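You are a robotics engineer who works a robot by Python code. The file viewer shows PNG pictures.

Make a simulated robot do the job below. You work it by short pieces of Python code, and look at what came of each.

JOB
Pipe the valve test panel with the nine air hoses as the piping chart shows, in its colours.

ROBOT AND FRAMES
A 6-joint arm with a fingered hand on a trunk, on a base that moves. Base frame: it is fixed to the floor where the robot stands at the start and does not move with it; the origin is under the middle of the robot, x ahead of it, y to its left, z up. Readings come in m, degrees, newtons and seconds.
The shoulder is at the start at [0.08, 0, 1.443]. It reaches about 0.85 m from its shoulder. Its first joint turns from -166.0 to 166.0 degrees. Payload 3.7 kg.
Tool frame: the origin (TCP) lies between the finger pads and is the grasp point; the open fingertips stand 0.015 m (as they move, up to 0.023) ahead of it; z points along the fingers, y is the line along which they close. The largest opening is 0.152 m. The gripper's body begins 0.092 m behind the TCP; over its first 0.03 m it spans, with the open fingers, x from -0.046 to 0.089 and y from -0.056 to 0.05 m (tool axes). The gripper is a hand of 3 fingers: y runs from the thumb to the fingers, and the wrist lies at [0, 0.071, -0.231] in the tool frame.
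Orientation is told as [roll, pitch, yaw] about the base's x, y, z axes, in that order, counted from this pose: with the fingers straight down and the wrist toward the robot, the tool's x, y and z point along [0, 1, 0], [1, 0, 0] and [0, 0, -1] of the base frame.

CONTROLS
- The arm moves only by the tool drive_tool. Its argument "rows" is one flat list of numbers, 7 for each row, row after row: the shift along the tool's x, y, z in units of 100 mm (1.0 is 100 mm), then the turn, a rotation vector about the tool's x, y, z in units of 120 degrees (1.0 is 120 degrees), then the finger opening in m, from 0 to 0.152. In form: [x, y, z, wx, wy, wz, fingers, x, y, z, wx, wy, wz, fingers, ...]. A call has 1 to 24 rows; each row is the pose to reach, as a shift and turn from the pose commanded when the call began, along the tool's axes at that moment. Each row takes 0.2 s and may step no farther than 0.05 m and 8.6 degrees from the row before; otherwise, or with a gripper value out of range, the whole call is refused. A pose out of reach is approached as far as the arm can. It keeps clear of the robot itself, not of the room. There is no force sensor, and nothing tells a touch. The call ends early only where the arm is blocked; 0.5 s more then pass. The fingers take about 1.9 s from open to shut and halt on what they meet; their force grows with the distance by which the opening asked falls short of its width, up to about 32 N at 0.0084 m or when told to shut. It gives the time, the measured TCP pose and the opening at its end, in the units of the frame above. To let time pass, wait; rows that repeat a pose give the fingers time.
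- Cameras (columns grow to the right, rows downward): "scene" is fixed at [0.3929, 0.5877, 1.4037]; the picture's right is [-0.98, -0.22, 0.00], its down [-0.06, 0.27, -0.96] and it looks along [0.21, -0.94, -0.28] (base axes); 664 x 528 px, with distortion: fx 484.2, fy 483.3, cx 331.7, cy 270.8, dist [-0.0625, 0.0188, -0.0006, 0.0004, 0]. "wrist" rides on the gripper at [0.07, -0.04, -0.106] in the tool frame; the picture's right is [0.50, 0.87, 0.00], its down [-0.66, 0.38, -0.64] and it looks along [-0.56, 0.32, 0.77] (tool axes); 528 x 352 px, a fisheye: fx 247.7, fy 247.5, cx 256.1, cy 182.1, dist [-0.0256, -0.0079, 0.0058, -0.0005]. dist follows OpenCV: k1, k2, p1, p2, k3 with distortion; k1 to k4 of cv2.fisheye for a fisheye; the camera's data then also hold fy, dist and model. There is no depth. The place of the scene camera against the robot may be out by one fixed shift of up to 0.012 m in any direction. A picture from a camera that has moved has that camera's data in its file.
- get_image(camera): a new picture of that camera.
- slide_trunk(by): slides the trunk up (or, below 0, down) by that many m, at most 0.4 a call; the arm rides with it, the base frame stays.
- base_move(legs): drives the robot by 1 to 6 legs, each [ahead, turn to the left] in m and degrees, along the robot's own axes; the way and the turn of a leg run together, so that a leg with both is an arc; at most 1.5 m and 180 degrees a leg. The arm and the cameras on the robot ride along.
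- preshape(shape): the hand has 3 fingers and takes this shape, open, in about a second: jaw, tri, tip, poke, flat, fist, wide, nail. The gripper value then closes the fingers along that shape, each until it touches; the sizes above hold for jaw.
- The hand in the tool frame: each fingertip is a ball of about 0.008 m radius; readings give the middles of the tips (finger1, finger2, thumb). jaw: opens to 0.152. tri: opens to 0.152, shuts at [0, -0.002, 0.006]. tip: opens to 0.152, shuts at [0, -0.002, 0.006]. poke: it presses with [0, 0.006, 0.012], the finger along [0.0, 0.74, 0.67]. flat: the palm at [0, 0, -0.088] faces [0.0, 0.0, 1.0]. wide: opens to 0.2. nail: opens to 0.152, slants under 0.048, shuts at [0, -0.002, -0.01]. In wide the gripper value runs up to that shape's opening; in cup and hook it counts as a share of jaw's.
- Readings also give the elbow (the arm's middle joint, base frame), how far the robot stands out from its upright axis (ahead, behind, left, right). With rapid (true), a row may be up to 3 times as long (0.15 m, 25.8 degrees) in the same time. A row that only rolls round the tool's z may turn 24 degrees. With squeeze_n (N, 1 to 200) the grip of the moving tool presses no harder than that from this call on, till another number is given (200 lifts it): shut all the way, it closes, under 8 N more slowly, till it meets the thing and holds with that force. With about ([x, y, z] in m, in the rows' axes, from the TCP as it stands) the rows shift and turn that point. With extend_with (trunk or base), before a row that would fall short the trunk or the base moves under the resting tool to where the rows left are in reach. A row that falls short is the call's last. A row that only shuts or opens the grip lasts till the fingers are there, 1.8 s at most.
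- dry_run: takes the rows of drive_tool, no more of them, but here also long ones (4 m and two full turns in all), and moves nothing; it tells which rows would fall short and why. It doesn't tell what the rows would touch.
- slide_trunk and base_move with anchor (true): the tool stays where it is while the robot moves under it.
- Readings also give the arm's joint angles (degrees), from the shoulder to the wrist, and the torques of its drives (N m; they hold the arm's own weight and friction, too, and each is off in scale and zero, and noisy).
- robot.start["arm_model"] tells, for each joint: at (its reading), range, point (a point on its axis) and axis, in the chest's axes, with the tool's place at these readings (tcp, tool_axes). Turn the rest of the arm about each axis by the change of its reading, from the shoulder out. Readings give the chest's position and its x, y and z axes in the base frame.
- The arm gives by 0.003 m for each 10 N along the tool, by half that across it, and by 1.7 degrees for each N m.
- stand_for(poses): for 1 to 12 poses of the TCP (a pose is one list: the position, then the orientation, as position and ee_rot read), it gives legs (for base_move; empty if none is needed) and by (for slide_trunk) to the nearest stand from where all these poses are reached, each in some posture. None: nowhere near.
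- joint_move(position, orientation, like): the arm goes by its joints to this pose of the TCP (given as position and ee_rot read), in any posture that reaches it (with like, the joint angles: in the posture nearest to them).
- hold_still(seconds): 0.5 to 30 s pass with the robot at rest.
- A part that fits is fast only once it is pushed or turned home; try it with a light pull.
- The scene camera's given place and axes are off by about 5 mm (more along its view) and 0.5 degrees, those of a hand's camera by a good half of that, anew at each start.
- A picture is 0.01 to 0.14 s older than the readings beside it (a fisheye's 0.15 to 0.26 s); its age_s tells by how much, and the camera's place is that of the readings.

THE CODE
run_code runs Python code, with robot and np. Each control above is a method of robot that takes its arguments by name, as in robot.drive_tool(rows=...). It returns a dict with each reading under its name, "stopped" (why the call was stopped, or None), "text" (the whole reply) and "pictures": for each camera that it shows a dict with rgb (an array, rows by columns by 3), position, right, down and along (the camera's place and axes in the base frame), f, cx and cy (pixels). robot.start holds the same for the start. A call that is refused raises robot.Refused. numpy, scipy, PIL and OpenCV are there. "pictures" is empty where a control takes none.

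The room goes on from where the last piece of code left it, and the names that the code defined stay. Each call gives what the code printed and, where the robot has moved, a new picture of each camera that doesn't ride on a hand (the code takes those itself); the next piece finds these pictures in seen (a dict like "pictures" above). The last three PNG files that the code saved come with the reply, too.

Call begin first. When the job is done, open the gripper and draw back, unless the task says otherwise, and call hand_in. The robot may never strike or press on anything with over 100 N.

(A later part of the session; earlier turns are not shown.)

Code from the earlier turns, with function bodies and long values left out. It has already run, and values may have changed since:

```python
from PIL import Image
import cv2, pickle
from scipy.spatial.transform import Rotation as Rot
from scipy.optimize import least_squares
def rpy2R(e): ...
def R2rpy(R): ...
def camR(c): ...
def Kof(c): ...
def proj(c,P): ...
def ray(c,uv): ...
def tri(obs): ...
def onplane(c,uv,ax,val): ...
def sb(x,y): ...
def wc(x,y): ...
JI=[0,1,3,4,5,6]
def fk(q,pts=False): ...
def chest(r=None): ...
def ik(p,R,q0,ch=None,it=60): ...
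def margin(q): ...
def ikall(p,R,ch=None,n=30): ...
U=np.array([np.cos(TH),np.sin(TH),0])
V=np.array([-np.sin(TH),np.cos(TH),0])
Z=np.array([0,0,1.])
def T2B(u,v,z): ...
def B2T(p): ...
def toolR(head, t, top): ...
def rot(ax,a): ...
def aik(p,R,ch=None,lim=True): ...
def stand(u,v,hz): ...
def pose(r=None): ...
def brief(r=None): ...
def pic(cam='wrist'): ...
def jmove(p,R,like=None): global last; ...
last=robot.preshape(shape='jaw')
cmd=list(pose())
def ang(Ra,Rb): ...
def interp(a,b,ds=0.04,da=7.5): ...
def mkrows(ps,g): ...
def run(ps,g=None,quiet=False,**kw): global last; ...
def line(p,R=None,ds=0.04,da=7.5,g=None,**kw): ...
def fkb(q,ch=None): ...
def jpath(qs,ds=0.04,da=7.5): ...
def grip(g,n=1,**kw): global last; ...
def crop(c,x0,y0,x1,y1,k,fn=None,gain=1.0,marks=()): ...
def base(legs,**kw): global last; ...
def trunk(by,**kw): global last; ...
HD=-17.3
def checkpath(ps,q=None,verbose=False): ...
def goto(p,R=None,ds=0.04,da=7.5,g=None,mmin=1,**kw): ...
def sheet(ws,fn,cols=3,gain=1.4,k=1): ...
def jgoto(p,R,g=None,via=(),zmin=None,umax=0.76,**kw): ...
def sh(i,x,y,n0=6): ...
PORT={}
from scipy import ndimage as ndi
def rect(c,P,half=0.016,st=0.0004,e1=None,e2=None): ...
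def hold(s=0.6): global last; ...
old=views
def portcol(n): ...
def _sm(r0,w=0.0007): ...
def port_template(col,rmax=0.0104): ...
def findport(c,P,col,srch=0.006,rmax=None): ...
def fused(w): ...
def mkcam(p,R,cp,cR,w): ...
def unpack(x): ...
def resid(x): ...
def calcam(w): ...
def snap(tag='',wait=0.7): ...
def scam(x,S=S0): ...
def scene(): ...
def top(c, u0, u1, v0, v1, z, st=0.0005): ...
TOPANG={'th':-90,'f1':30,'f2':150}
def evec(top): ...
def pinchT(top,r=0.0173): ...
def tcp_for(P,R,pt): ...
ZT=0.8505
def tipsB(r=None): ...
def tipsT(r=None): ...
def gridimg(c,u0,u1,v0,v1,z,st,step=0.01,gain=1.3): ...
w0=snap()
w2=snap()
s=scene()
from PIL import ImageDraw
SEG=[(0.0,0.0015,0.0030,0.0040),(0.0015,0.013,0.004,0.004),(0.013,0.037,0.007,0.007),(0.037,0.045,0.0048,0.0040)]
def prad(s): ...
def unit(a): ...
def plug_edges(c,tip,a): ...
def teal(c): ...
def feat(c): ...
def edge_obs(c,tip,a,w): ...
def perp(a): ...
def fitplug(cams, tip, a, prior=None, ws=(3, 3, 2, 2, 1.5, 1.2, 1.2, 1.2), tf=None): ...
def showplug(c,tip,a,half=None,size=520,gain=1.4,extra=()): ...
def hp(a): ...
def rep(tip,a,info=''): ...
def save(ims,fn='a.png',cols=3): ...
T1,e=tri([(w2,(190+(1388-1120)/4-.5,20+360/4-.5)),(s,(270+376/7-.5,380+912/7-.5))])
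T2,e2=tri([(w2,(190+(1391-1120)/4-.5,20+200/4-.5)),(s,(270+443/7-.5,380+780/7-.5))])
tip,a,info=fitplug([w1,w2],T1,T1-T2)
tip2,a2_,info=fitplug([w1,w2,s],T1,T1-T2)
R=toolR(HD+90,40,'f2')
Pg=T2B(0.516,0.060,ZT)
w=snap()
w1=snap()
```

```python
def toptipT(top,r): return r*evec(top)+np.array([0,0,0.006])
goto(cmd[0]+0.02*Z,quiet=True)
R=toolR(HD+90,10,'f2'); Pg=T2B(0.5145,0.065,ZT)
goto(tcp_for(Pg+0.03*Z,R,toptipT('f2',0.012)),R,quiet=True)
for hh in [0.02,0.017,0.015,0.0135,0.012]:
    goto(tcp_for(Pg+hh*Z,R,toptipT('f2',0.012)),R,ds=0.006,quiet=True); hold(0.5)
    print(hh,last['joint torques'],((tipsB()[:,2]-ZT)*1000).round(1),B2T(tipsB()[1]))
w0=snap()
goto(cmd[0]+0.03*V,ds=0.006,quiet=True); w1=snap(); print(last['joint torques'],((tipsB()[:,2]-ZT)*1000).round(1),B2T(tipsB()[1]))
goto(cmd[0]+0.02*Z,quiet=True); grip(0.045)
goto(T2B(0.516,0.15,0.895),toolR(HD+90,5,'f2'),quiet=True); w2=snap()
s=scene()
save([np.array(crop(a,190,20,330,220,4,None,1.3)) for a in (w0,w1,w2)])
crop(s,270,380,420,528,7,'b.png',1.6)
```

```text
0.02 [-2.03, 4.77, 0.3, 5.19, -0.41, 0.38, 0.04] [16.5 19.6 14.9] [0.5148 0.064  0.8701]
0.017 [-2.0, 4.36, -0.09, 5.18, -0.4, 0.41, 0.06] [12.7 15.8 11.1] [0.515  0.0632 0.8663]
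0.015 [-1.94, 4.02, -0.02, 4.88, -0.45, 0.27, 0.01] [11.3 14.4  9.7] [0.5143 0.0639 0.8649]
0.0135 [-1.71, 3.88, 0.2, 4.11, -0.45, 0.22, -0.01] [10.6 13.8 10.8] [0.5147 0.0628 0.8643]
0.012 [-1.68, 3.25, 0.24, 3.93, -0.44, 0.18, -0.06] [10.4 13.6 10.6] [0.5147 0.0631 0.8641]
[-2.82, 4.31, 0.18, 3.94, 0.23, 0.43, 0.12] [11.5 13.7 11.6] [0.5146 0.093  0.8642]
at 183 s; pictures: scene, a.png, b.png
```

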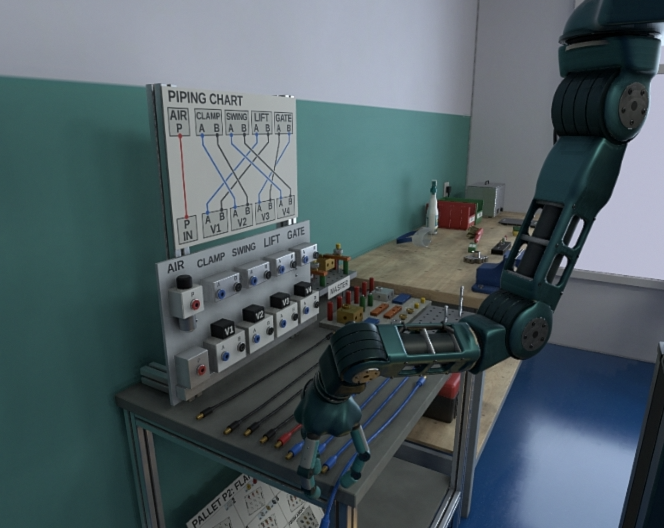

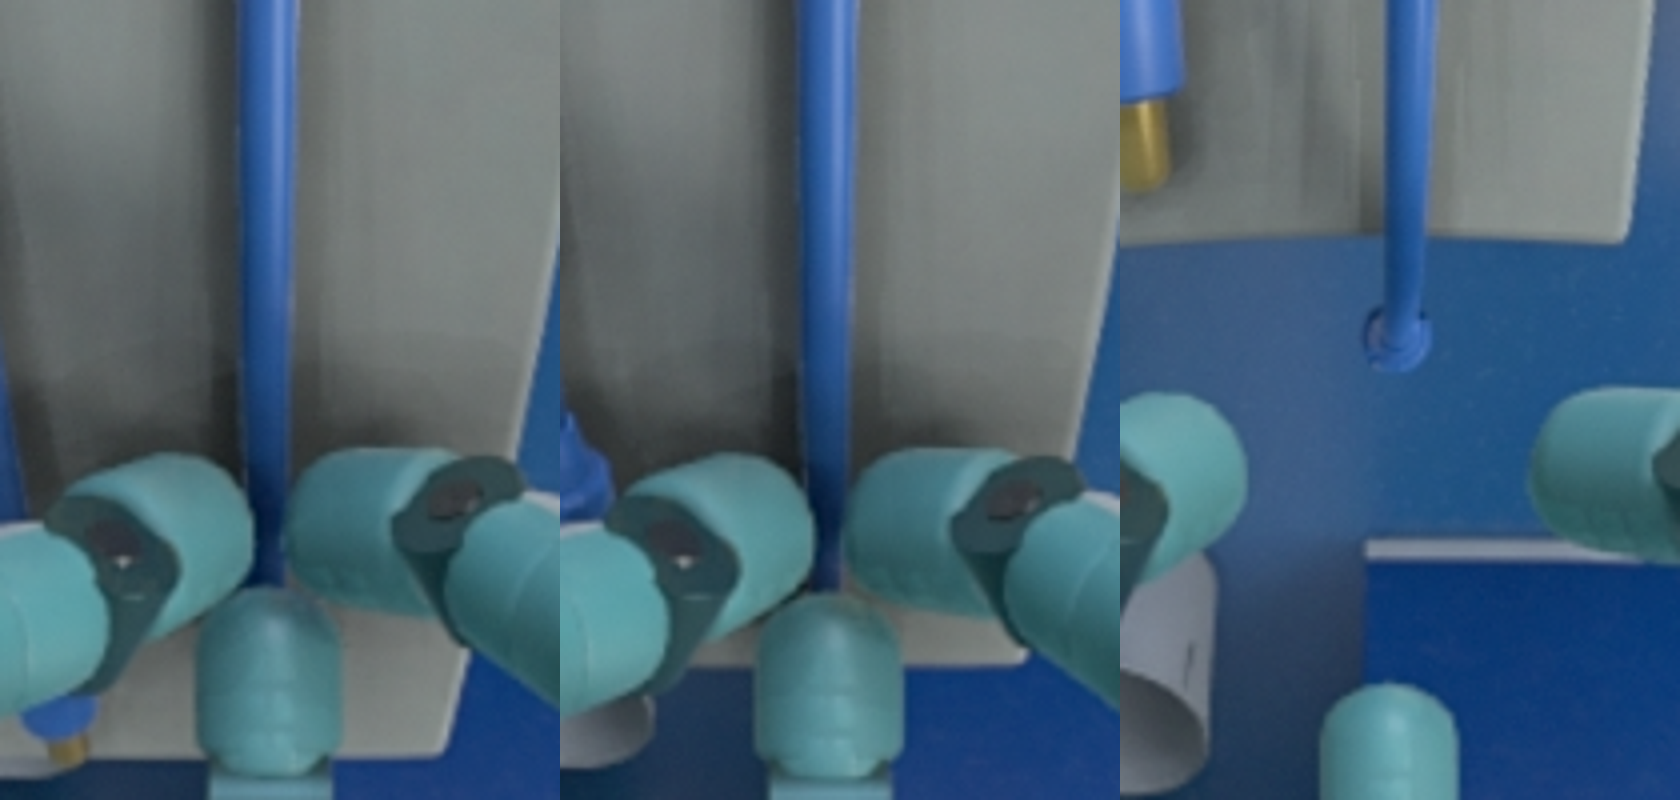

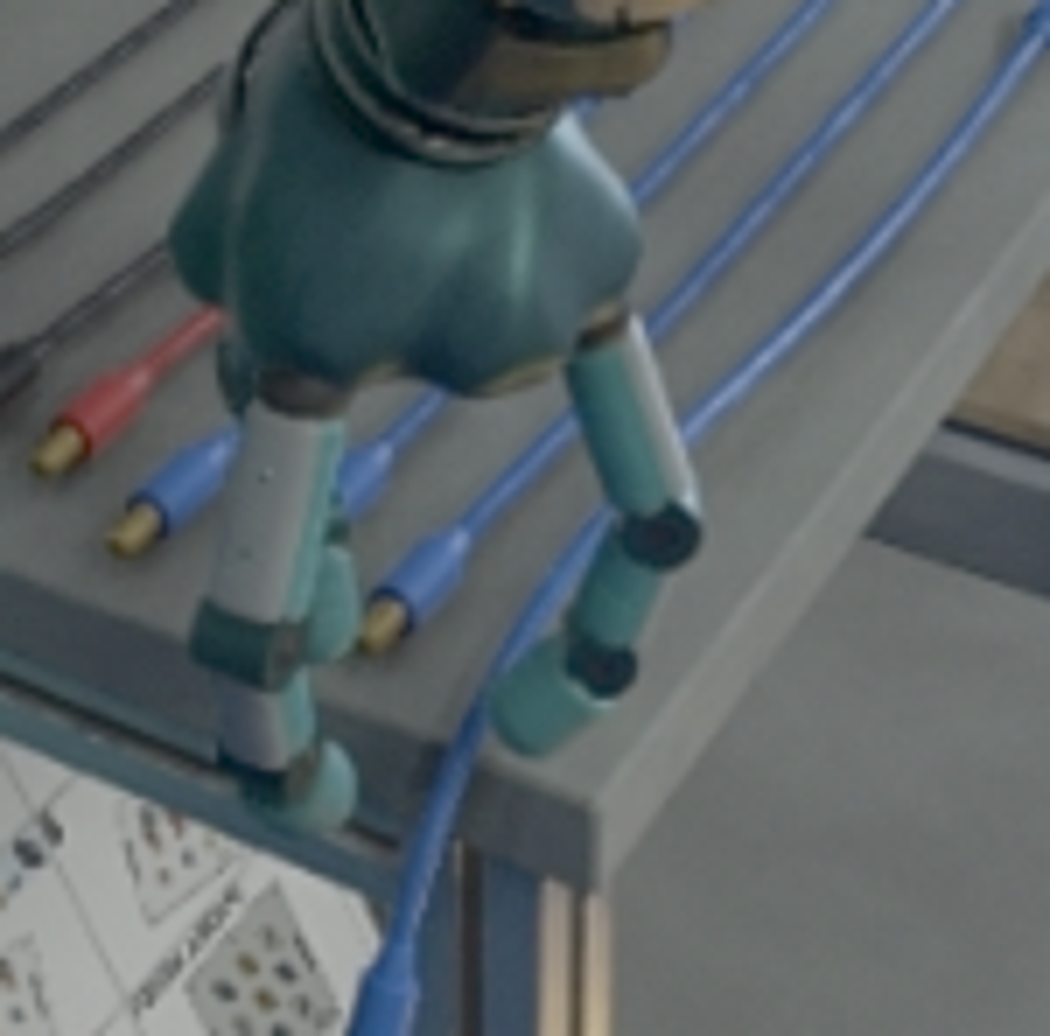

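```python
goto(T2B(0.516,0.17,0.885),toolR(HD+90,-25,'f2'),quiet=True); w3=snap()
goto(T2B(0.516,0.15,0.885),toolR(HD+125,-10,'f2'),quiet=True); w4=snap()
def brass(c):
    f=cv2.GaussianBlur(c['rgb'].astype(np.float32),(0,0),0.6); r,g,b=f[...,0],f[...,1],f[...,2]
    return ((r>b*1.35+4)&(g>b*1.2+3)&(r<g*1.45)&(r>g*1.0))
def blobs(c,amin=6):
    n,lab,st,ce=cv2.connectedComponentsWithStats(brass(c).astype(np.uint8)); return [(ce[i],st[i,4]) for i in range(1,n) if st[i,4]>=amin]
for c in(w3,w4): print([(b[0].round(0).tolist(),int(b[1])) for b in blobs(c)])
save([np.array(crop(a,130,0,390,260,3,None,1.3)) for a in (w3,w4)])
```

```text
path margin -999 None
Traceback (most recent call last):
  File "code33", line 2, in <module>
    goto(T2B(0.516,0.17,0.885),toolR(HD+90,-25,'f2'),quiet=True); w3=snap()
    ~~~~^^^^^^^^^^^^^^^^^^^^^^^^^^^^^^^^^^^^^^^^^^^^^^^^^^^^^^^^
  File "code14", line 15, in goto
    print('path margin',m,None if qs is None else qs[:,JI].round(0)); raise RuntimeError('bad path')
                                                                      ^^^^^^^^^^^^^^^^^^^^^^^^^^^^^^
RuntimeError: bad path
at 183 s; pictures: none, as the robot has not moved
```

```python
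trunk(-0.10,anchor=True)
goto(T2B(0.516,0.17,0.885),toolR(HD+90,-25,'f2'),quiet=True); w3=snap()
goto(T2B(0.516,0.15,0.885),toolR(HD+60,-10,'f2'),quiet=True); w4=snap(); brief()
def brass(c):
    f=cv2.GaussianBlur(c['rgb'].astype(np.float32),(0,0),0.6); r,g,b=f[...,0],f[...,1],f[...,2]
    return ((r>b*1.35+4)&(g>b*1.2+3)&(r<g*1.45)&(r>g*1.0))
def blobs(c,amin=6):
    n,lab,st,ce=cv2.connectedComponentsWithStats(brass(c).astype(np.uint8)); return [(ce[i],st[i,4]) for i in range(1,n) if st[i,4]>=amin]
for c in(w3,w4): print([(b[0].round(0).tolist(),int(b[1])) for b in blobs(c)])
save([np.array(crop(a,130,0,390,260,3,None,1.3)) for a in (w3,w4)])
```

```text
chest [0.0937, -0.1854, 1.3424] None
t 184.8 stop None T [0.5172 0.1489 0.8947] rpy [-4.4, -2.5, 133.0] g 0.0435 q [-53.0, 18.8, 0.0, 100.4, -38.4, -105.8, -110.3]
path margin -8.63437489127709 [[ -61.   38.   58.  -54. -112. -104.]
 [ -59.   37.   60.  -52. -115. -100.]
 [ -58.   36.   63.  -50. -118.  -96.]
 [ -56.   35.   67.  -48. -121.  -92.]
 [ -54.   34.   70.  -45. -124.  -88.]]
Traceback (most recent call last):
  File "code34", line 4, in <module>
    goto(T2B(0.516,0.15,0.885),toolR(HD+60,-10,'f2'),quiet=True); w4=snap(); brief()
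    ~~~~^^^^^^^^^^^^^^^^^^^^^^^^^^^^^^^^^^^^^^^^^^^^^^^^^^^^^^^^
  File "code14", line 15, in goto
    print('path margin',m,None if qs is None else qs[:,JI].round(0)); raise RuntimeError('bad path')
                                                                      ^^^^^^^^^^^^^^^^^^^^^^^^^^^^^^
RuntimeError: bad path
at 188 s; pictures: scene
```

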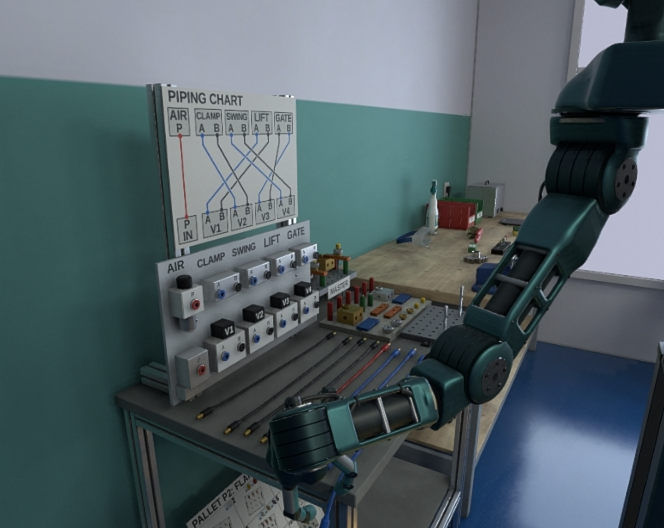

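```python
def brass(c):
    f=cv2.GaussianBlur(c['rgb'].astype(np.float32),(0,0),0.6); r,g,b=f[...,0],f[...,1],f[...,2]
    return ((r>b*1.35+4)&(g>b*1.2+3)&(r<g*1.45)&(r>g*1.0))
def blobs(c,amin=6):
    n,lab,st,ce=cv2.connectedComponentsWithStats(brass(c).astype(np.uint8)); return [(ce[i],st[i,4]) for i in range(1,n) if st[i,4]>=amin]
print([(b[0].round(0).tolist(),int(b[1])) for b in blobs(w3)])
b=min(blobs(w3),key=lambda b:abs(b[0][0]-258))
N,e=tri([(w3,b[0]),(w2,(190+(1398-1120)/4-.5,20+340/4-.5))]); print(B2T(N),e)
a=unit(V*np.cos(0.8)-Z*np.sin(0.8))
tip,a,info=fitplug([w2,w3],N+0.005*a,a); rep(tip,a,info)
save([showplug(c,tip,a) for c in(w2,w3)])
```

```text
[([422.0, 3.0], 69), ([153.0, 30.0], 207), ([201.0, 51.0], 246), ([74.0, 56.0], 161), ([50.0, 67.0], 150), ([107.0, 66.0], 184), ([26.0, 76.0], 120), ([385.0, 94.0], 17), ([8.0, 99.0], 98)]
[0.5279 0.1075 0.905 ] [27.86, 31.14]
tip [0.5262 0.1134 0.9066] head/pitch (88.9, -40.1) {'n': [5, 7], 'rms': 0.18775687282208728}
at 188 s; pictures: a.png
```

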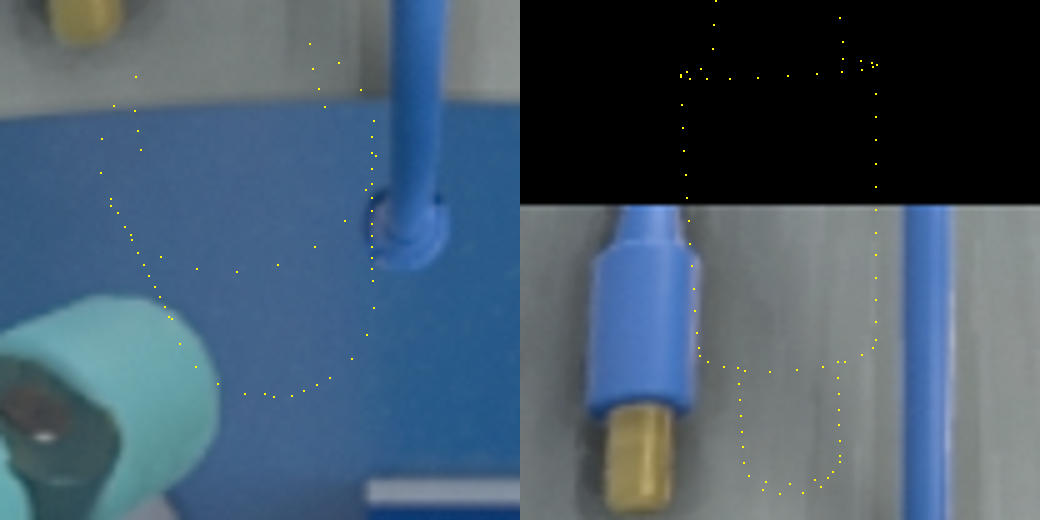

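```python
grip(0.08); w4=snap()
save([np.array(crop(a,130,0,390,260,3,None,1.3)) for a in (w3,w4)])
```

```text
at 189 s; pictures: scene, a.png
```

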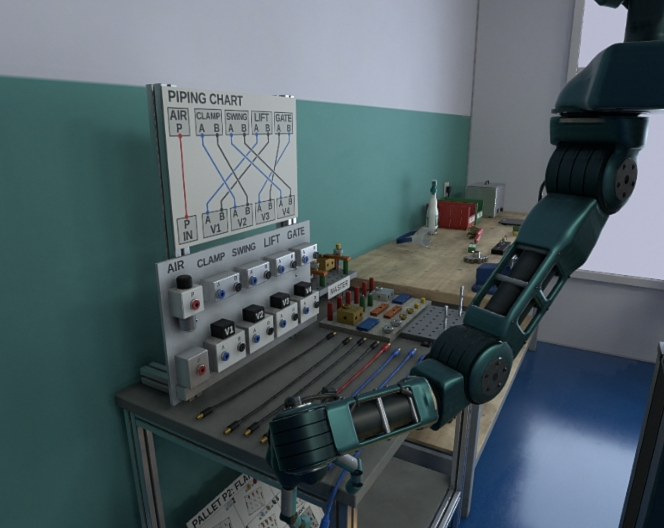

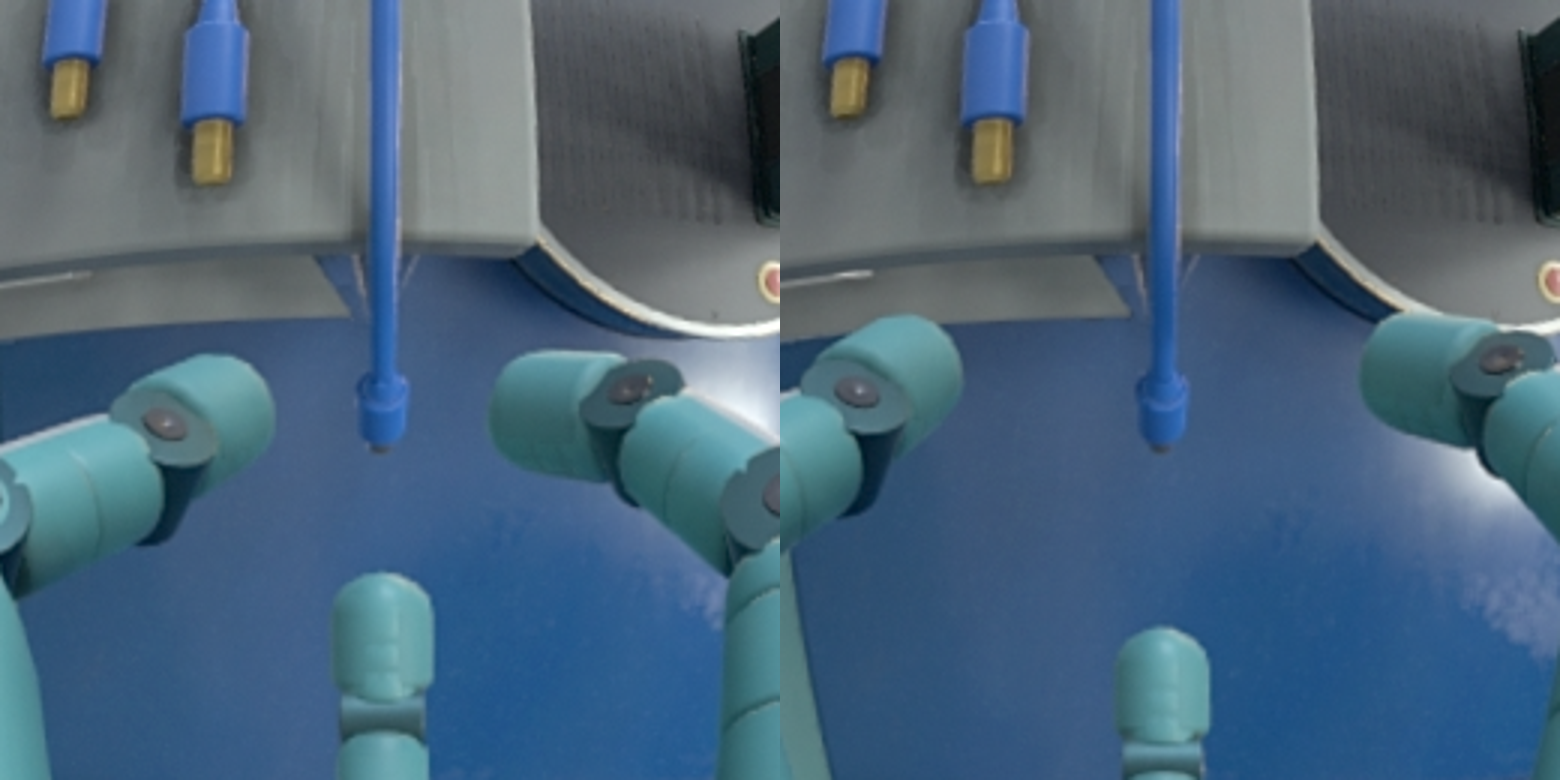

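```python
Rr,e=tri([(w3,(130+383/3-.5,397/3-.5)),(w2,(190+(1398-1120)/4-.5,20+338/4-.5))]); print(B2T(Rr),e)
a=unit(V*np.cos(0.85)-Z*np.sin(0.85))
tip,a,info=fitplug([w2,w3],Rr+0.037*a,a); rep(tip,a,info)
save([showplug(c,tip,a) for c in(w2,w3)])
def handspheres(r):
    S=[]
    for k in('f1','f2','th'):
        e=evec(k); ez=np.array([0,0,1.]); d=r-0.016
        J=[(r*e+0.006*ez,0.009),((r+0.019-0.12*d)*e+(0.001-0.2*d)*ez,0.0095),((0.054+0.3*d)*e-0.033*ez,0.011),(0.038*e-0.09*ez,0.012)]
        for (p0,r0),(p1,r1) in zip(J[:-1],J[1:]):
            for t in np.linspace(0,1,7): S.append((*(p0+(p1-p0)*t),r0+(r1-r0)*t))
    for z in(-0.11,-0.135):
        for an in np.arange(12)*np.pi/6: S.append((0.034*np.cos(an),0.034*np.sin(an),z,0.019))
    S.append((0.076,-0.044,-0.116,0.019))
    for t in np.linspace(0,1,4): S.append((0,0.071*t,-0.146-0.085*t,0.048))
    return np.array(S)
BOX=[([0.478,-0.75,0.82],[1.07,0.1115,0.8505]),([0.862,-0.405,0.90],[0.95,0.085,0.978]),([0.868,-0.38,0.978],[0.95,-0.02,1.01]),([0.862,-0.405,1.055],[0.95,0.085,1.115]),([0.90,-0.42,0.85],[0.95,0.095,1.5]),([0.478,-0.75,0.85],[1.0,-0.44,0.875]),([0.72,-0.75,0.85],[1.0,-0.45,0.95])]
MT=np.array([U,V,Z])
def clear(p,R,r,boxes=None,who=False):
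    S=handspheres(r); C=(p+S[:,:3]@R.T)@MT.T; best=(9,None,None)
    for bi,(lo,hi) in enumerate(boxes or BOX):
        q=np.maximum(np.array(lo)-C,C-np.array(hi)); d=np.linalg.norm(np.maximum(q,0),axis=1)+np.minimum(q.max(1),0)-S[:,3]
        if d.min()<best[0]: best=(d.min(),bi,int(d.argmin()))
    return best if who else best[0]
GC=np.array([0,0,0.006])
def graspR(a,teff,top,up=None):
    # a: plug axis; the top finger lies on the 'up' side; teff 90 = plug along the tool's z
    if up is None: up=Z
    n=unit(up-a*(a@up)); t=np.radians(teff)
    z=a*np.sin(t)-n*np.cos(t); e=a*np.cos(t)+n*np.sin(t); s=np.cross(z,e); an=np.radians(TOPANG.get(top,top)); c,sn=np.cos(an),np.sin(an)
    return np.array([c*e-sn*s,sn*e+c*s,z]).T
for te in[55,60,65,70,75,80,85,90]:
    R=graspR(a,te,'f2'); p=tcp_for(tip-0.028*a,R,GC); s=aik(p,R)
    print(te,clear(p,R,0.024,who=True),clear(p,R,0.016),[(q[JI].round(0).tolist()) for q in s])
```

```text
[0.5146 0.1539 0.8065] [0.37, 0.37]
tip [0.5145 0.1706 0.7764] head/pitch (89.4, -59.3) {'n': [34, 60], 'rms': 0.37909240280691175}
55 (np.float64(0.008088537234426426), 0, 55) 0.009306458906400247 [[-57.0, 22.0, 74.0, -43.0, -96.0, -98.0]]
60 (np.float64(0.004612109588248533), 0, 55) 0.005833261670606462 [[-55.0, 19.0, 80.0, -40.0, -94.0, -98.0]]
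65 (np.float64(0.001354061833246916), 0, 55) 0.002569312826027622 [[-54.0, 16.0, 85.0, -37.0, -92.0, -98.0]]
70 (np.float64(-0.002178373794954256), 0, 58) -0.0013661094423941117 [[-52.0, 13.0, 89.0, -33.0, -89.0, -97.0]]
75 (np.float64(-0.0068880110553505), 0, 58) -0.0061038089809564555 [[-50.0, 10.0, 93.0, -30.0, -85.0, -97.0]]
80 (np.float64(-0.011007662802074101), 0, 58) -0.010245294310826226 [[-48.0, 7.0, 96.0, -26.0, -82.0, -96.0]]
85 (np.float64(-0.014792181102976405), 0, 58) -0.014057340142932277 [[-45.0, 5.0, 98.0, -23.0, -77.0, -96.0]]
90 (np.float64(-0.018212763488632863), 0, 58) -0.01751093450671616 [[-43.0, 2.0, 99.0, -19.0, -72.0, -96.0]]
at 189 s; pictures: a.png
```

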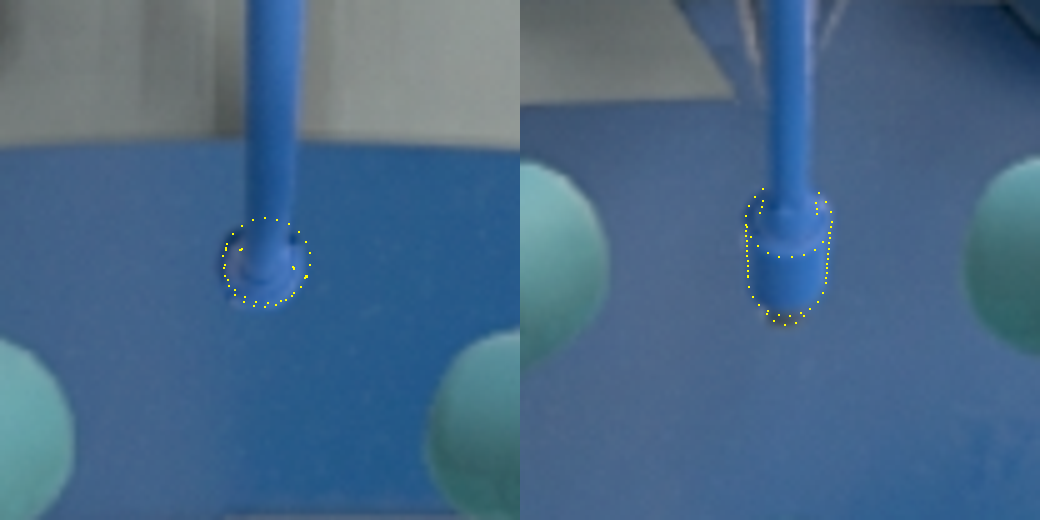

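```python
a=unit(V*np.cos(np.radians(57))-Z*np.sin(np.radians(57))); ctr=T2B(0.5146,0.1535,0.807)+0.008*a
R=graspR(a,60,'f2'); n=unit(Z-a*a[2]); p=tcp_for(ctr,R,GC); print(clear(p,R,0.024))
grip(0.034)
goto(p+0.035*n+0.02*Z,R,quiet=True)
goto(p+0.025*n,R,ds=0.01,quiet=True); w0=snap(); print(last['joint torques'])
goto(p,R,ds=0.006); w1=snap(); print(last['joint torques'])
tip,a1_,info=fitplug([w3,w0,w1],ctr+0.029*a,a); rep(tip,a1_,info)
pt,Rt=w1['tool']; print('in tool',Rt.T@(tip-0.029*a1_-pt),Rt.T@a1_)
save([showplug(c,tip,a1_) for c in(w3,w0,w1)])
```

```text
0.005154657106566426
[-2.14, 9.37, -0.15, 5.1, -0.57, 0.17, 0.03]
t 194.8 stop None T [0.5145 0.1557 0.8072] rpy [-2.6, -1.4, 132.8] g 0.0331 q [-54.8, 17.6, 0.0, 82.4, -38.3, -93.0, -98.4]
   err mm [-0.1374 -1.8096  0.9176] deg 0.12
[-1.99, 8.57, -0.02, 4.62, -0.57, 0.15, 0.02]
tip [0.5147 0.1695 0.7794] head/pitch (88.6, -60.9) {'n': [61, 10, 35], 'rms': 0.3425290458030918}
in tool [ 0.0003 -0.0011  0.002 ] [-0.3914  0.2096  0.896 ]
at 196 s; pictures: scene, a.png
```

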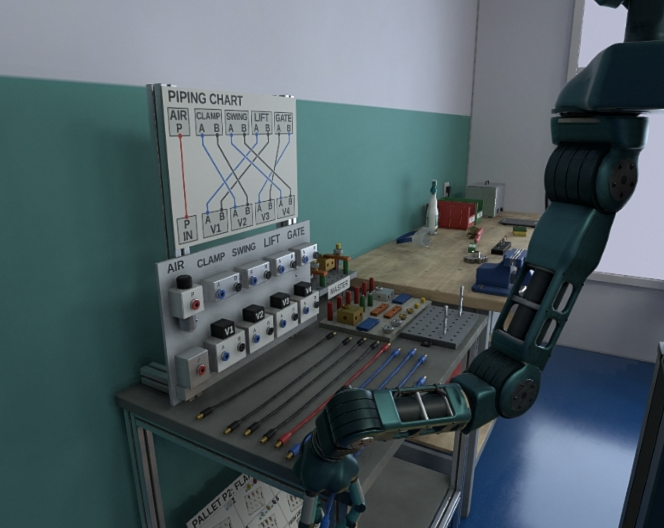

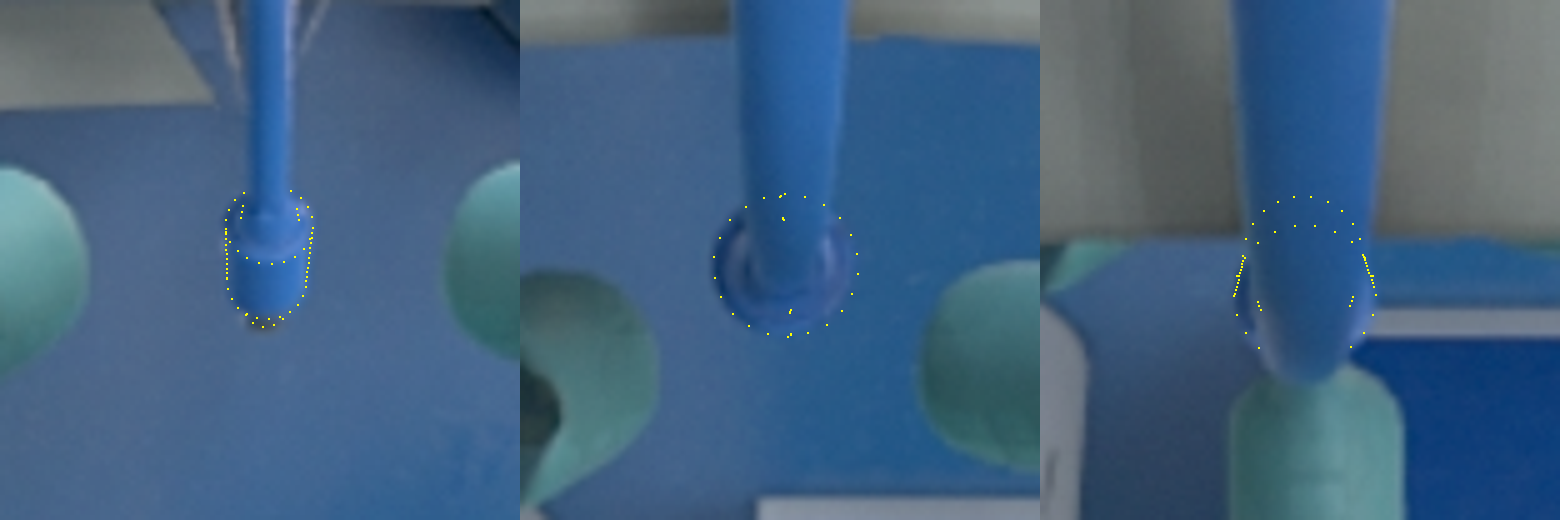

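```python
goto(cmd[0]-0.003*a1_+0.001*V,quiet=True)
grip(0.0,squeeze_n=15); w0=snap(); print(last['grip_width'],tipsT().tolist())
goto(cmd[0]+0.02*V+0.03*Z,ds=0.008,quiet=True)
goto(T2B(0.53,0.16,0.92),toolR(HD+90,35,'f2'),ds=0.015,da=5,quiet=True)
goto(T2B(0.55,0.15,1.0),toolR(HD+80,60,'f2'),ds=0.015,da=5,quiet=True)
w1=snap(); print(last['grip_width'],tipsT().tolist()); brief()
s=scene()
m=proj(s,cmd[0])[0].astype(int)
save([np.array(crop(a,190,20,330,220,4,None,1.3)) for a in (w0,w1)])
crop(s,m[0]-60,m[1]-70,m[0]+80,m[1]+60,7,'b.png',1.7)
```

```text
0.0116 [[9.799999999999999, 6.8, 6.0], [-10.9, 5.7, 5.4], [-0.1, -13.2, 4.8999999999999995]]
0.0114 [[9.799999999999999, 6.8, 6.0], [-10.6, 6.5, 5.2], [-0.1, -13.2, 4.8999999999999995]]
t 204.2 stop None T [0.55   0.1498 0.9994] rpy [-56.5, -25.5, 136.4] g 0.0114 q [-28.7, 1.5, 0.0, 129.0, 2.1, -81.8, -91.3]
at 204 s; pictures: scene, a.png, b.png
```

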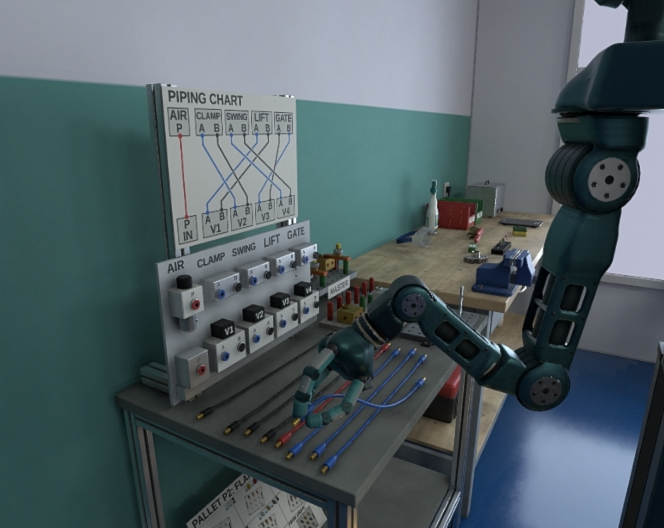

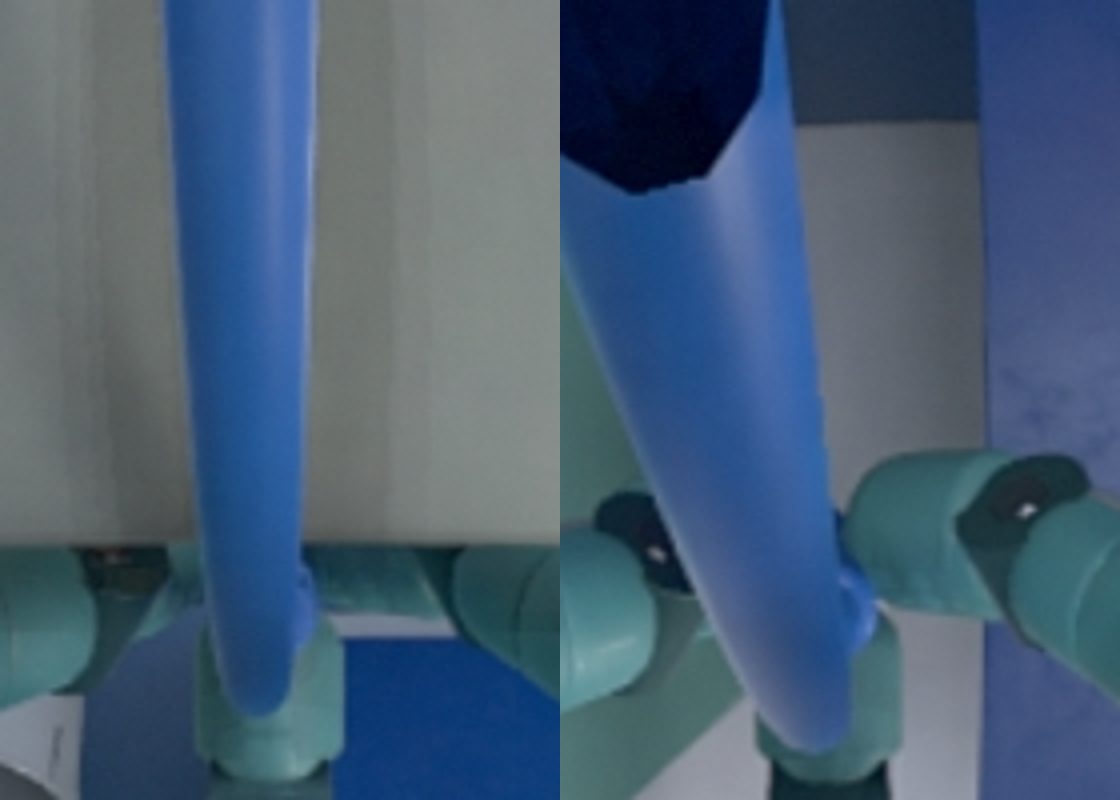

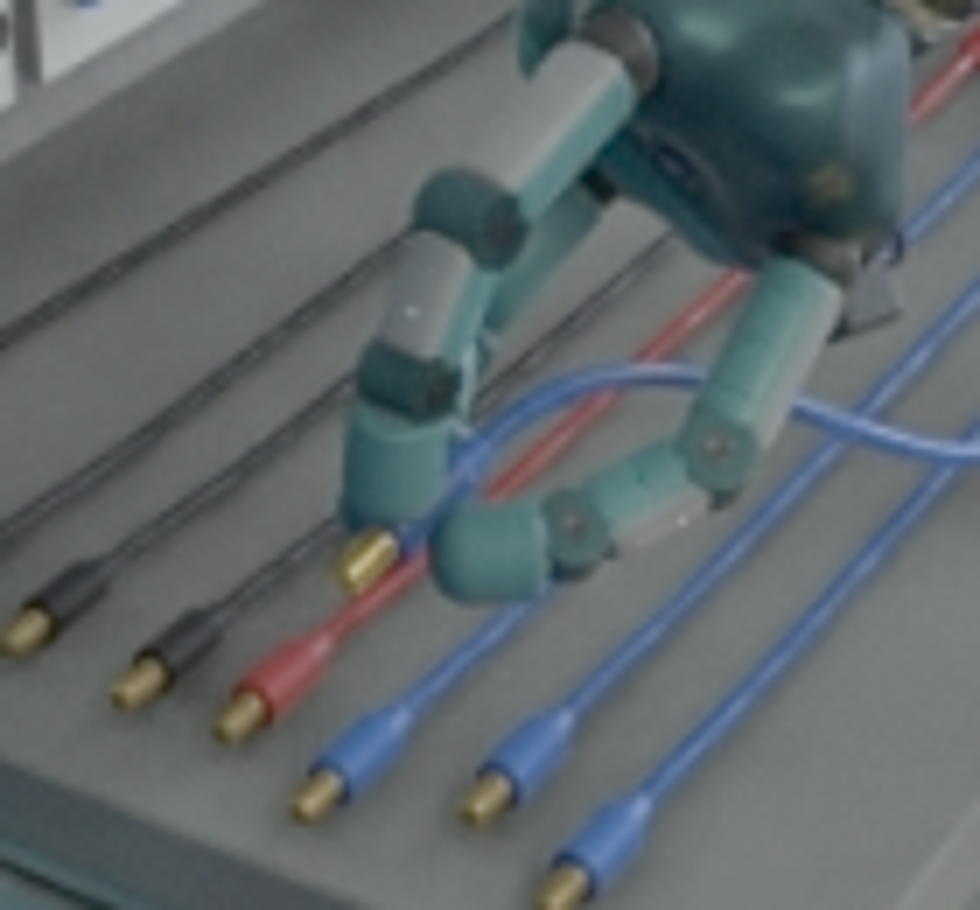

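```python
def chz(hz): cp,cR=chest(); return (np.array([cp[0],cp[1],hz]),cR)
def best(p,R,hz):
    s=aik(p,R,chz(hz)); 
    if not s: return None
    q=max(s,key=margin); return q[JI].round(0).astype(int).tolist()
for nm,p,h,t in [('show',T2B(0.58,0.25,1.15),20,75),('show',T2B(0.58,0.25,1.15),60,75),('show',T2B(0.6,0.2,1.1),0,80),('high',T2B(0.55,0.1,1.33),70,70),('high',T2B(0.55,-0.1,1.33),70,70),('high',T2B(0.50,-0.2,1.33),90,70),('high',T2B(0.6,-0.33,1.2),30,70),('high',T2B(0.62,-0.33,1.1),0,70)]+[('port',PORT[n]-0.014*U,0,t) for n in('IN','V2B','V4B','AIR','SWINGB','GATEB') for t in(70,85)]:
    for top_ in('f2','f1'):
        print(nm,B2T(p),h,t,top_,[best(p,toolR(HD+h,t,top_),hz) for hz in(1.47,1.35,1.25)])
print(seen['scene']['rgb'].shape)
c=calcam(old[5]) 
```

```text
show [0.58 0.25 1.15] 20 75 f2 [[-70, 21, 94, -62, -103, -8], [-70, 31, 107, -69, -113, -29], None]
show [0.58 0.25 1.15] 20 75 f1 [[-56, 8, 114, 3, -62, 73], [-56, 20, 127, 3, -88, 74], [-56, 36, 131, 3, -108, 76]]
show [0.58 0.25 1.15] 60 75 f2 [[-51, 6, 116, -29, -69, -48], [-51, 19, 129, -27, -93, -60], [-51, 36, 133, -29, -111, -70]]
show [0.58 0.25 1.15] 60 75 f1 [[-31, 13, 107, 54, -89, 22], [-31, 24, 120, 56, -103, 42], [-31, 39, 124, 61, -113, 58]]
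show [0.6 0.2 1.1] 0 80 f2 [[-69, 25, 73, -64, -109, 18], None, None]
show [0.6 0.2 1.1] 0 80 f1 [[-61, 5, 101, -28, -49, 103], [-61, 13, 120, -22, -72, 91], [-61, 25, 128, -21, -92, 83]]
high [0.55 0.1  1.33] 70 70 f2 [None, None, None]
high [0.55 0.1  1.33] 70 70 f1 [None, None, None]
high [ 0.55 -0.1   1.33] 70 70 f2 [None, None, None]
high [ 0.55 -0.1   1.33] 70 70 f1 [None, None, None]
high [ 0.5  -0.2   1.33] 90 70 f2 [None, None, None]
high [ 0.5  -0.2   1.33] 90 70 f1 [None, None, None]
high [ 0.6  -0.33  1.2 ] 30 70 f2 [[55, 9, 130, 33, -91, -106], [55, 28, 139, 37, -114, -90], None]
high [ 0.6  -0.33  1.2 ] 30 70 f1 [None, None, None]
high [ 0.62 -0.33  1.1 ] 0 70 f2 [[33, -10, 126, -10, -61, -70], [33, 3, 144, -8, -92, -75], None]
high [ 0.62 -0.33  1.1 ] 0 70 f1 [[52, 4, 112, 60, -107, 10], None, None]
port [0.8425 0.0565 0.9448] 0 70 f2 [None, [-32, 36, 53, -55, -77, 2], [-32, 37, 73, -53, -90, -15]]
port [0.8425 0.0565 0.9448] 0 70 f1 [[-19, 34, 29, 64, -21, 4], [-19, 25, 74, 26, -48, 49], [-19, 28, 90, 21, -66, 58]]
port [0.8425 0.0565 0.9448] 0 85 f2 [None, [-34, 35, 42, -70, -68, 26], [-34, 32, 70, -63, -78, 2]]
port [0.8425 0.0565 0.9448] 0 85 f1 [None, [-20, 21, 67, 37, -26, 28], [-20, 22, 88, 22, -45, 47]]
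port [ 0.8421 -0.1715  0.9448] 0 70 f2 [[-5, 26, 45, -61, -45, 3], [-5, 20, 81, -43, -64, -26], [-5, 24, 97, -38, -79, -40]]
port [ 0.8421 -0.1715  0.9448] 0 70 f1 [[12, 28, 41, 62, -49, -9], [12, 21, 79, 46, -68, 21], [12, 25, 95, 42, -82, 35]]
port [ 0.8421 -0.1715  0.9448] 0 85 f2 [None, [-5, 17, 74, -58, -48, -3], [-5, 18, 94, -46, -61, -23]]
port [ 0.8421 -0.1715  0.9448] 0 85 f1 [None, [13, 18, 72, 61, -53, -2], [13, 19, 92, 50, -65, 18]]
port [ 0.8418 -0.3813  0.9448] 0 70 f2 [None, [23, 26, 71, -23, -45, -52], [23, 29, 88, -18, -64, -61]]
port [ 0.8418 -0.3813  0.9448] 0 70 f1 [None, [36, 41, 45, 56, -77, -7], [36, 40, 68, 54, -90, 11]]
port [ 0.8418 -0.3813  0.9448] 0 85 f2 [None, [24, 23, 63, -33, -23, -33], [24, 23, 85, -18, -43, -51]]
port [ 0.8418 -0.3813  0.9448] 0 85 f1 [None, [38, 41, 30, 72, -69, -33], [38, 35, 65, 64, -79, -5]]
port [0.8425 0.0565 1.0846] 0 70 f2 [[-32, 36, 58, -54, -80, -2], [-32, 39, 78, -53, -94, -21], [-32, 47, 85, -55, -103, -33]]
port [0.8425 0.0565 1.0846] 0 70 f1 [[-19, 25, 78, 24, -52, 51], [-19, 31, 95, 20, -73, 61], [-19, 40, 101, 19, -88, 66]]
port [0.8425 0.0565 1.0846] 0 85 f2 [[-34, 33, 50, -68, -70, 20], [-34, 33, 77, -62, -82, -5], [-34, 39, 88, -61, -90, -20]]
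port [0.8425 0.0565 1.0846] 0 85 f1 [[-20, 21, 72, 32, -30, 34], [-20, 23, 94, 20, -53, 50], [-20, 32, 104, 17, -70, 57]]
port [ 0.8421 -0.1715  1.0846] 0 70 f2 [[-5, 21, 84, -42, -67, -29], [-5, 27, 101, -38, -85, -44], [-5, 38, 108, -38, -98, -55]]
port [ 0.8421 -0.1715  1.0846] 0 70 f1 [[12, 22, 83, 45, -71, 24], [12, 28, 99, 42, -87, 40], [12, 38, 106, 43, -100, 52]]
port [ 0.8421 -0.1715  1.0846] 0 85 f2 [[-5, 16, 79, -55, -50, -8], [-5, 20, 100, -43, -67, -29], [-5, 28, 110, -39, -81, -42]]
port [ 0.8421 -0.1715  1.0846] 0 85 f1 [[13, 17, 77, 58, -55, 2], [13, 21, 98, 48, -70, 25], [13, 29, 108, 45, -83, 38]]
port [ 0.8418 -0.3813  1.0846] 0 70 f2 [[23, 26, 75, -22, -49, -54], [23, 32, 92, -17, -71, -63], [23, 41, 99, -16, -86, -68]]
port [ 0.8418 -0.3813  1.0846] 0 70 f1 [[36, 40, 51, 55, -80, -2], [36, 42, 73, 54, -94, 17], [36, 50, 80, 56, -103, 30]]
port [ 0.8418 -0.3813  1.0846] 0 85 f2 [[24, 23, 69, -28, -27, -39], [24, 25, 91, -16, -51, -54], [24, 33, 101, -13, -68, -59]]
port [ 0.8418 -0.3813  1.0846] 0 85 f1 [[38, 38, 41, 69, -71, -25], [38, 36, 72, 63, -83, 2], [38, 42, 83, 63, -91, 17]]
(528, 664, 3)
at 204 s; pictures: none, as the robot has not moved
```

```python
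def scn():
    c=scene(); c['tool']=pose(); return c
def both():
    w=snap(); s=scene(); s['tool']=w['tool']; return w,s
goto(T2B(0.60,0.2,1.12),toolR(HD+55,75,'f2'),ds=0.02,da=5,quiet=True); wa,sa=both()
goto(T2B(0.64,0.12,1.08),toolR(HD+10,80,'f2'),ds=0.02,da=5,quiet=True); wb,sb_=both(); brief()
ims=[]
for s in(sa,sb_):
    m=proj(s,s['tool'][0])[0].astype(int); ims.append(np.array(crop(s,m[0]-45,m[1]-50,m[0]+55,m[1]+50,8,None,1.7,proj(s,[s['tool'][0]+s['tool'][1]@GC])))); print(m)
save(ims)
sheet([wa,wb],'b.png',2)
```

```text
t 210.2 stop None T [0.6385 0.1191 1.079 ] rpy [-78.4, -29.3, 76.5] g 0.012 q [-56.9, 14.5, 0.0, 113.8, -66.6, -103.6, -19.3]
[253 344]
[267 343]
at 210 s; pictures: scene, a.png, b.png
```

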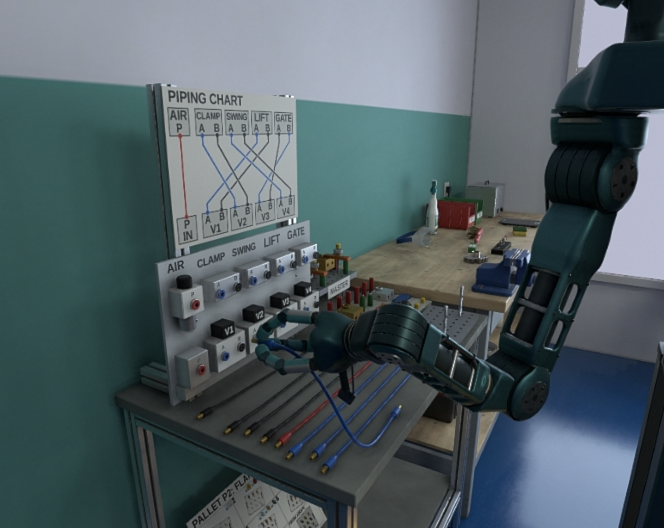

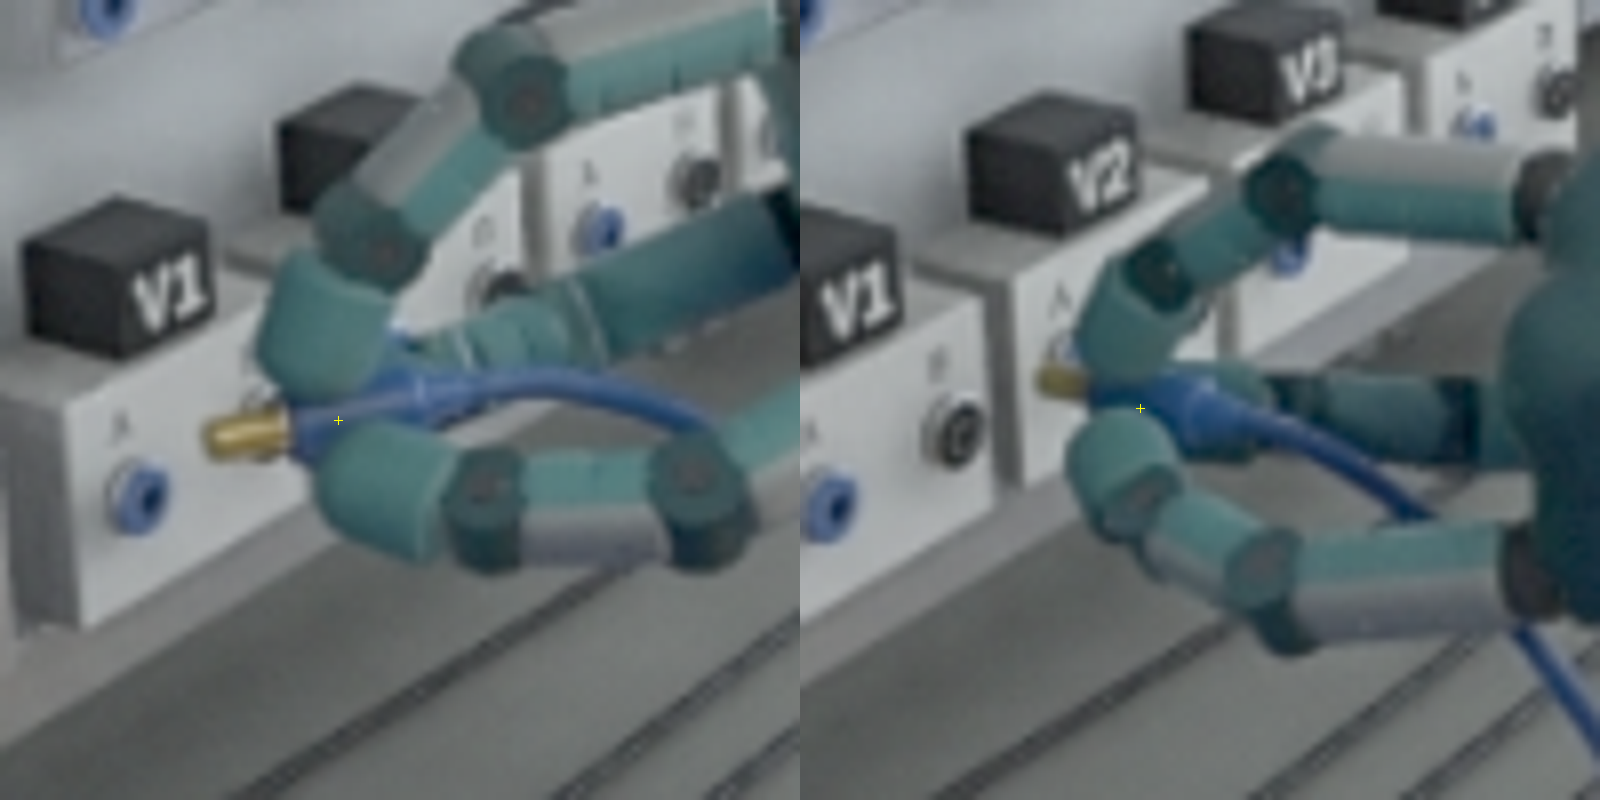

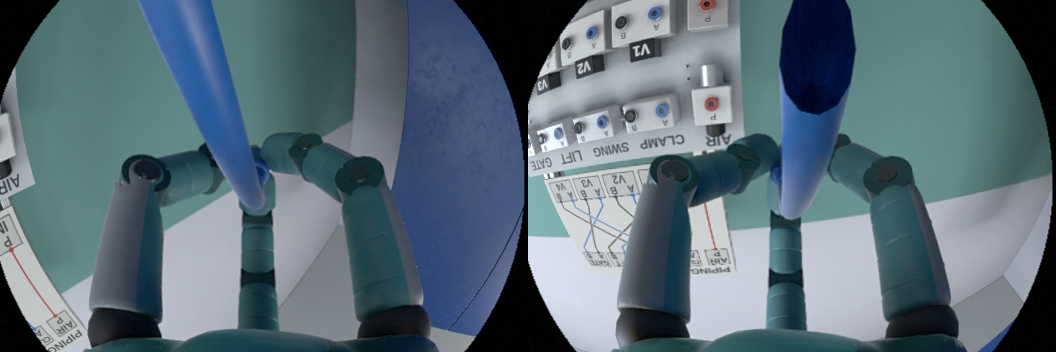

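```python
goto(T2B(0.66,0.10,1.08),toolR(HD+10,80,80),ds=0.02,da=5,quiet=True); wc_,sc_=both(); brief()
goto(T2B(0.66,0.10,1.08),toolR(HD+10,80,45),ds=0.02,da=5,quiet=True); wd,sd=both(); brief()
def tfs(cs): return [(c['tool'][1],c['tool'][0]) for c in cs]
def handprior(tips=None,sd=0.0012):
    c0=GC if tips is None else np.mean(tips,0)
    def pr(tip,a):
        d=c0-tip; return (d-a*(d@a))/sd
    return pr
def showh(cs,tip,a,fn='a.png',cols=3,size=520): save([showplug(c,c['tool'][0]+c['tool'][1]@tip,c['tool'][1]@a,size=size,gain=1.7) for c in cs],fn,cols)
cs=[sa,sb_,sc_,sd,wc_,wd]
a0=unit([-0.1,0.06,1]); tipH,aH,info=fitplug(cs,GC+0.022*a0,a0,prior=handprior(),tf=tfs(cs),ws=(4,4,3,3,2,2,1.5,1.2,1.2)); print(tipH,aH,info)
showh(cs,tipH,aH)
```

```text
t 214.4 stop None T [0.6584 0.0991 1.0799] rpy [43.6, -76.0, -51.7] g 0.0117 q [-41.0, 11.4, 0.0, 127.5, -14.3, -100.0, 29.2]
t 217.1 stop None T [0.659  0.0992 1.0786] rpy [75.7, -44.5, -87.3] g 0.0117 q [-34.7, 6.2, 0.0, 129.5, 7.0, -81.8, 52.5]
[-0.0051  0.0018  0.0284] [-0.1559  0.0892  0.9837] {'n': [44, 35, 22, 35, 31, 24], 'rms': 0.3627898621812717}
at 218 s; pictures: scene, a.png
```

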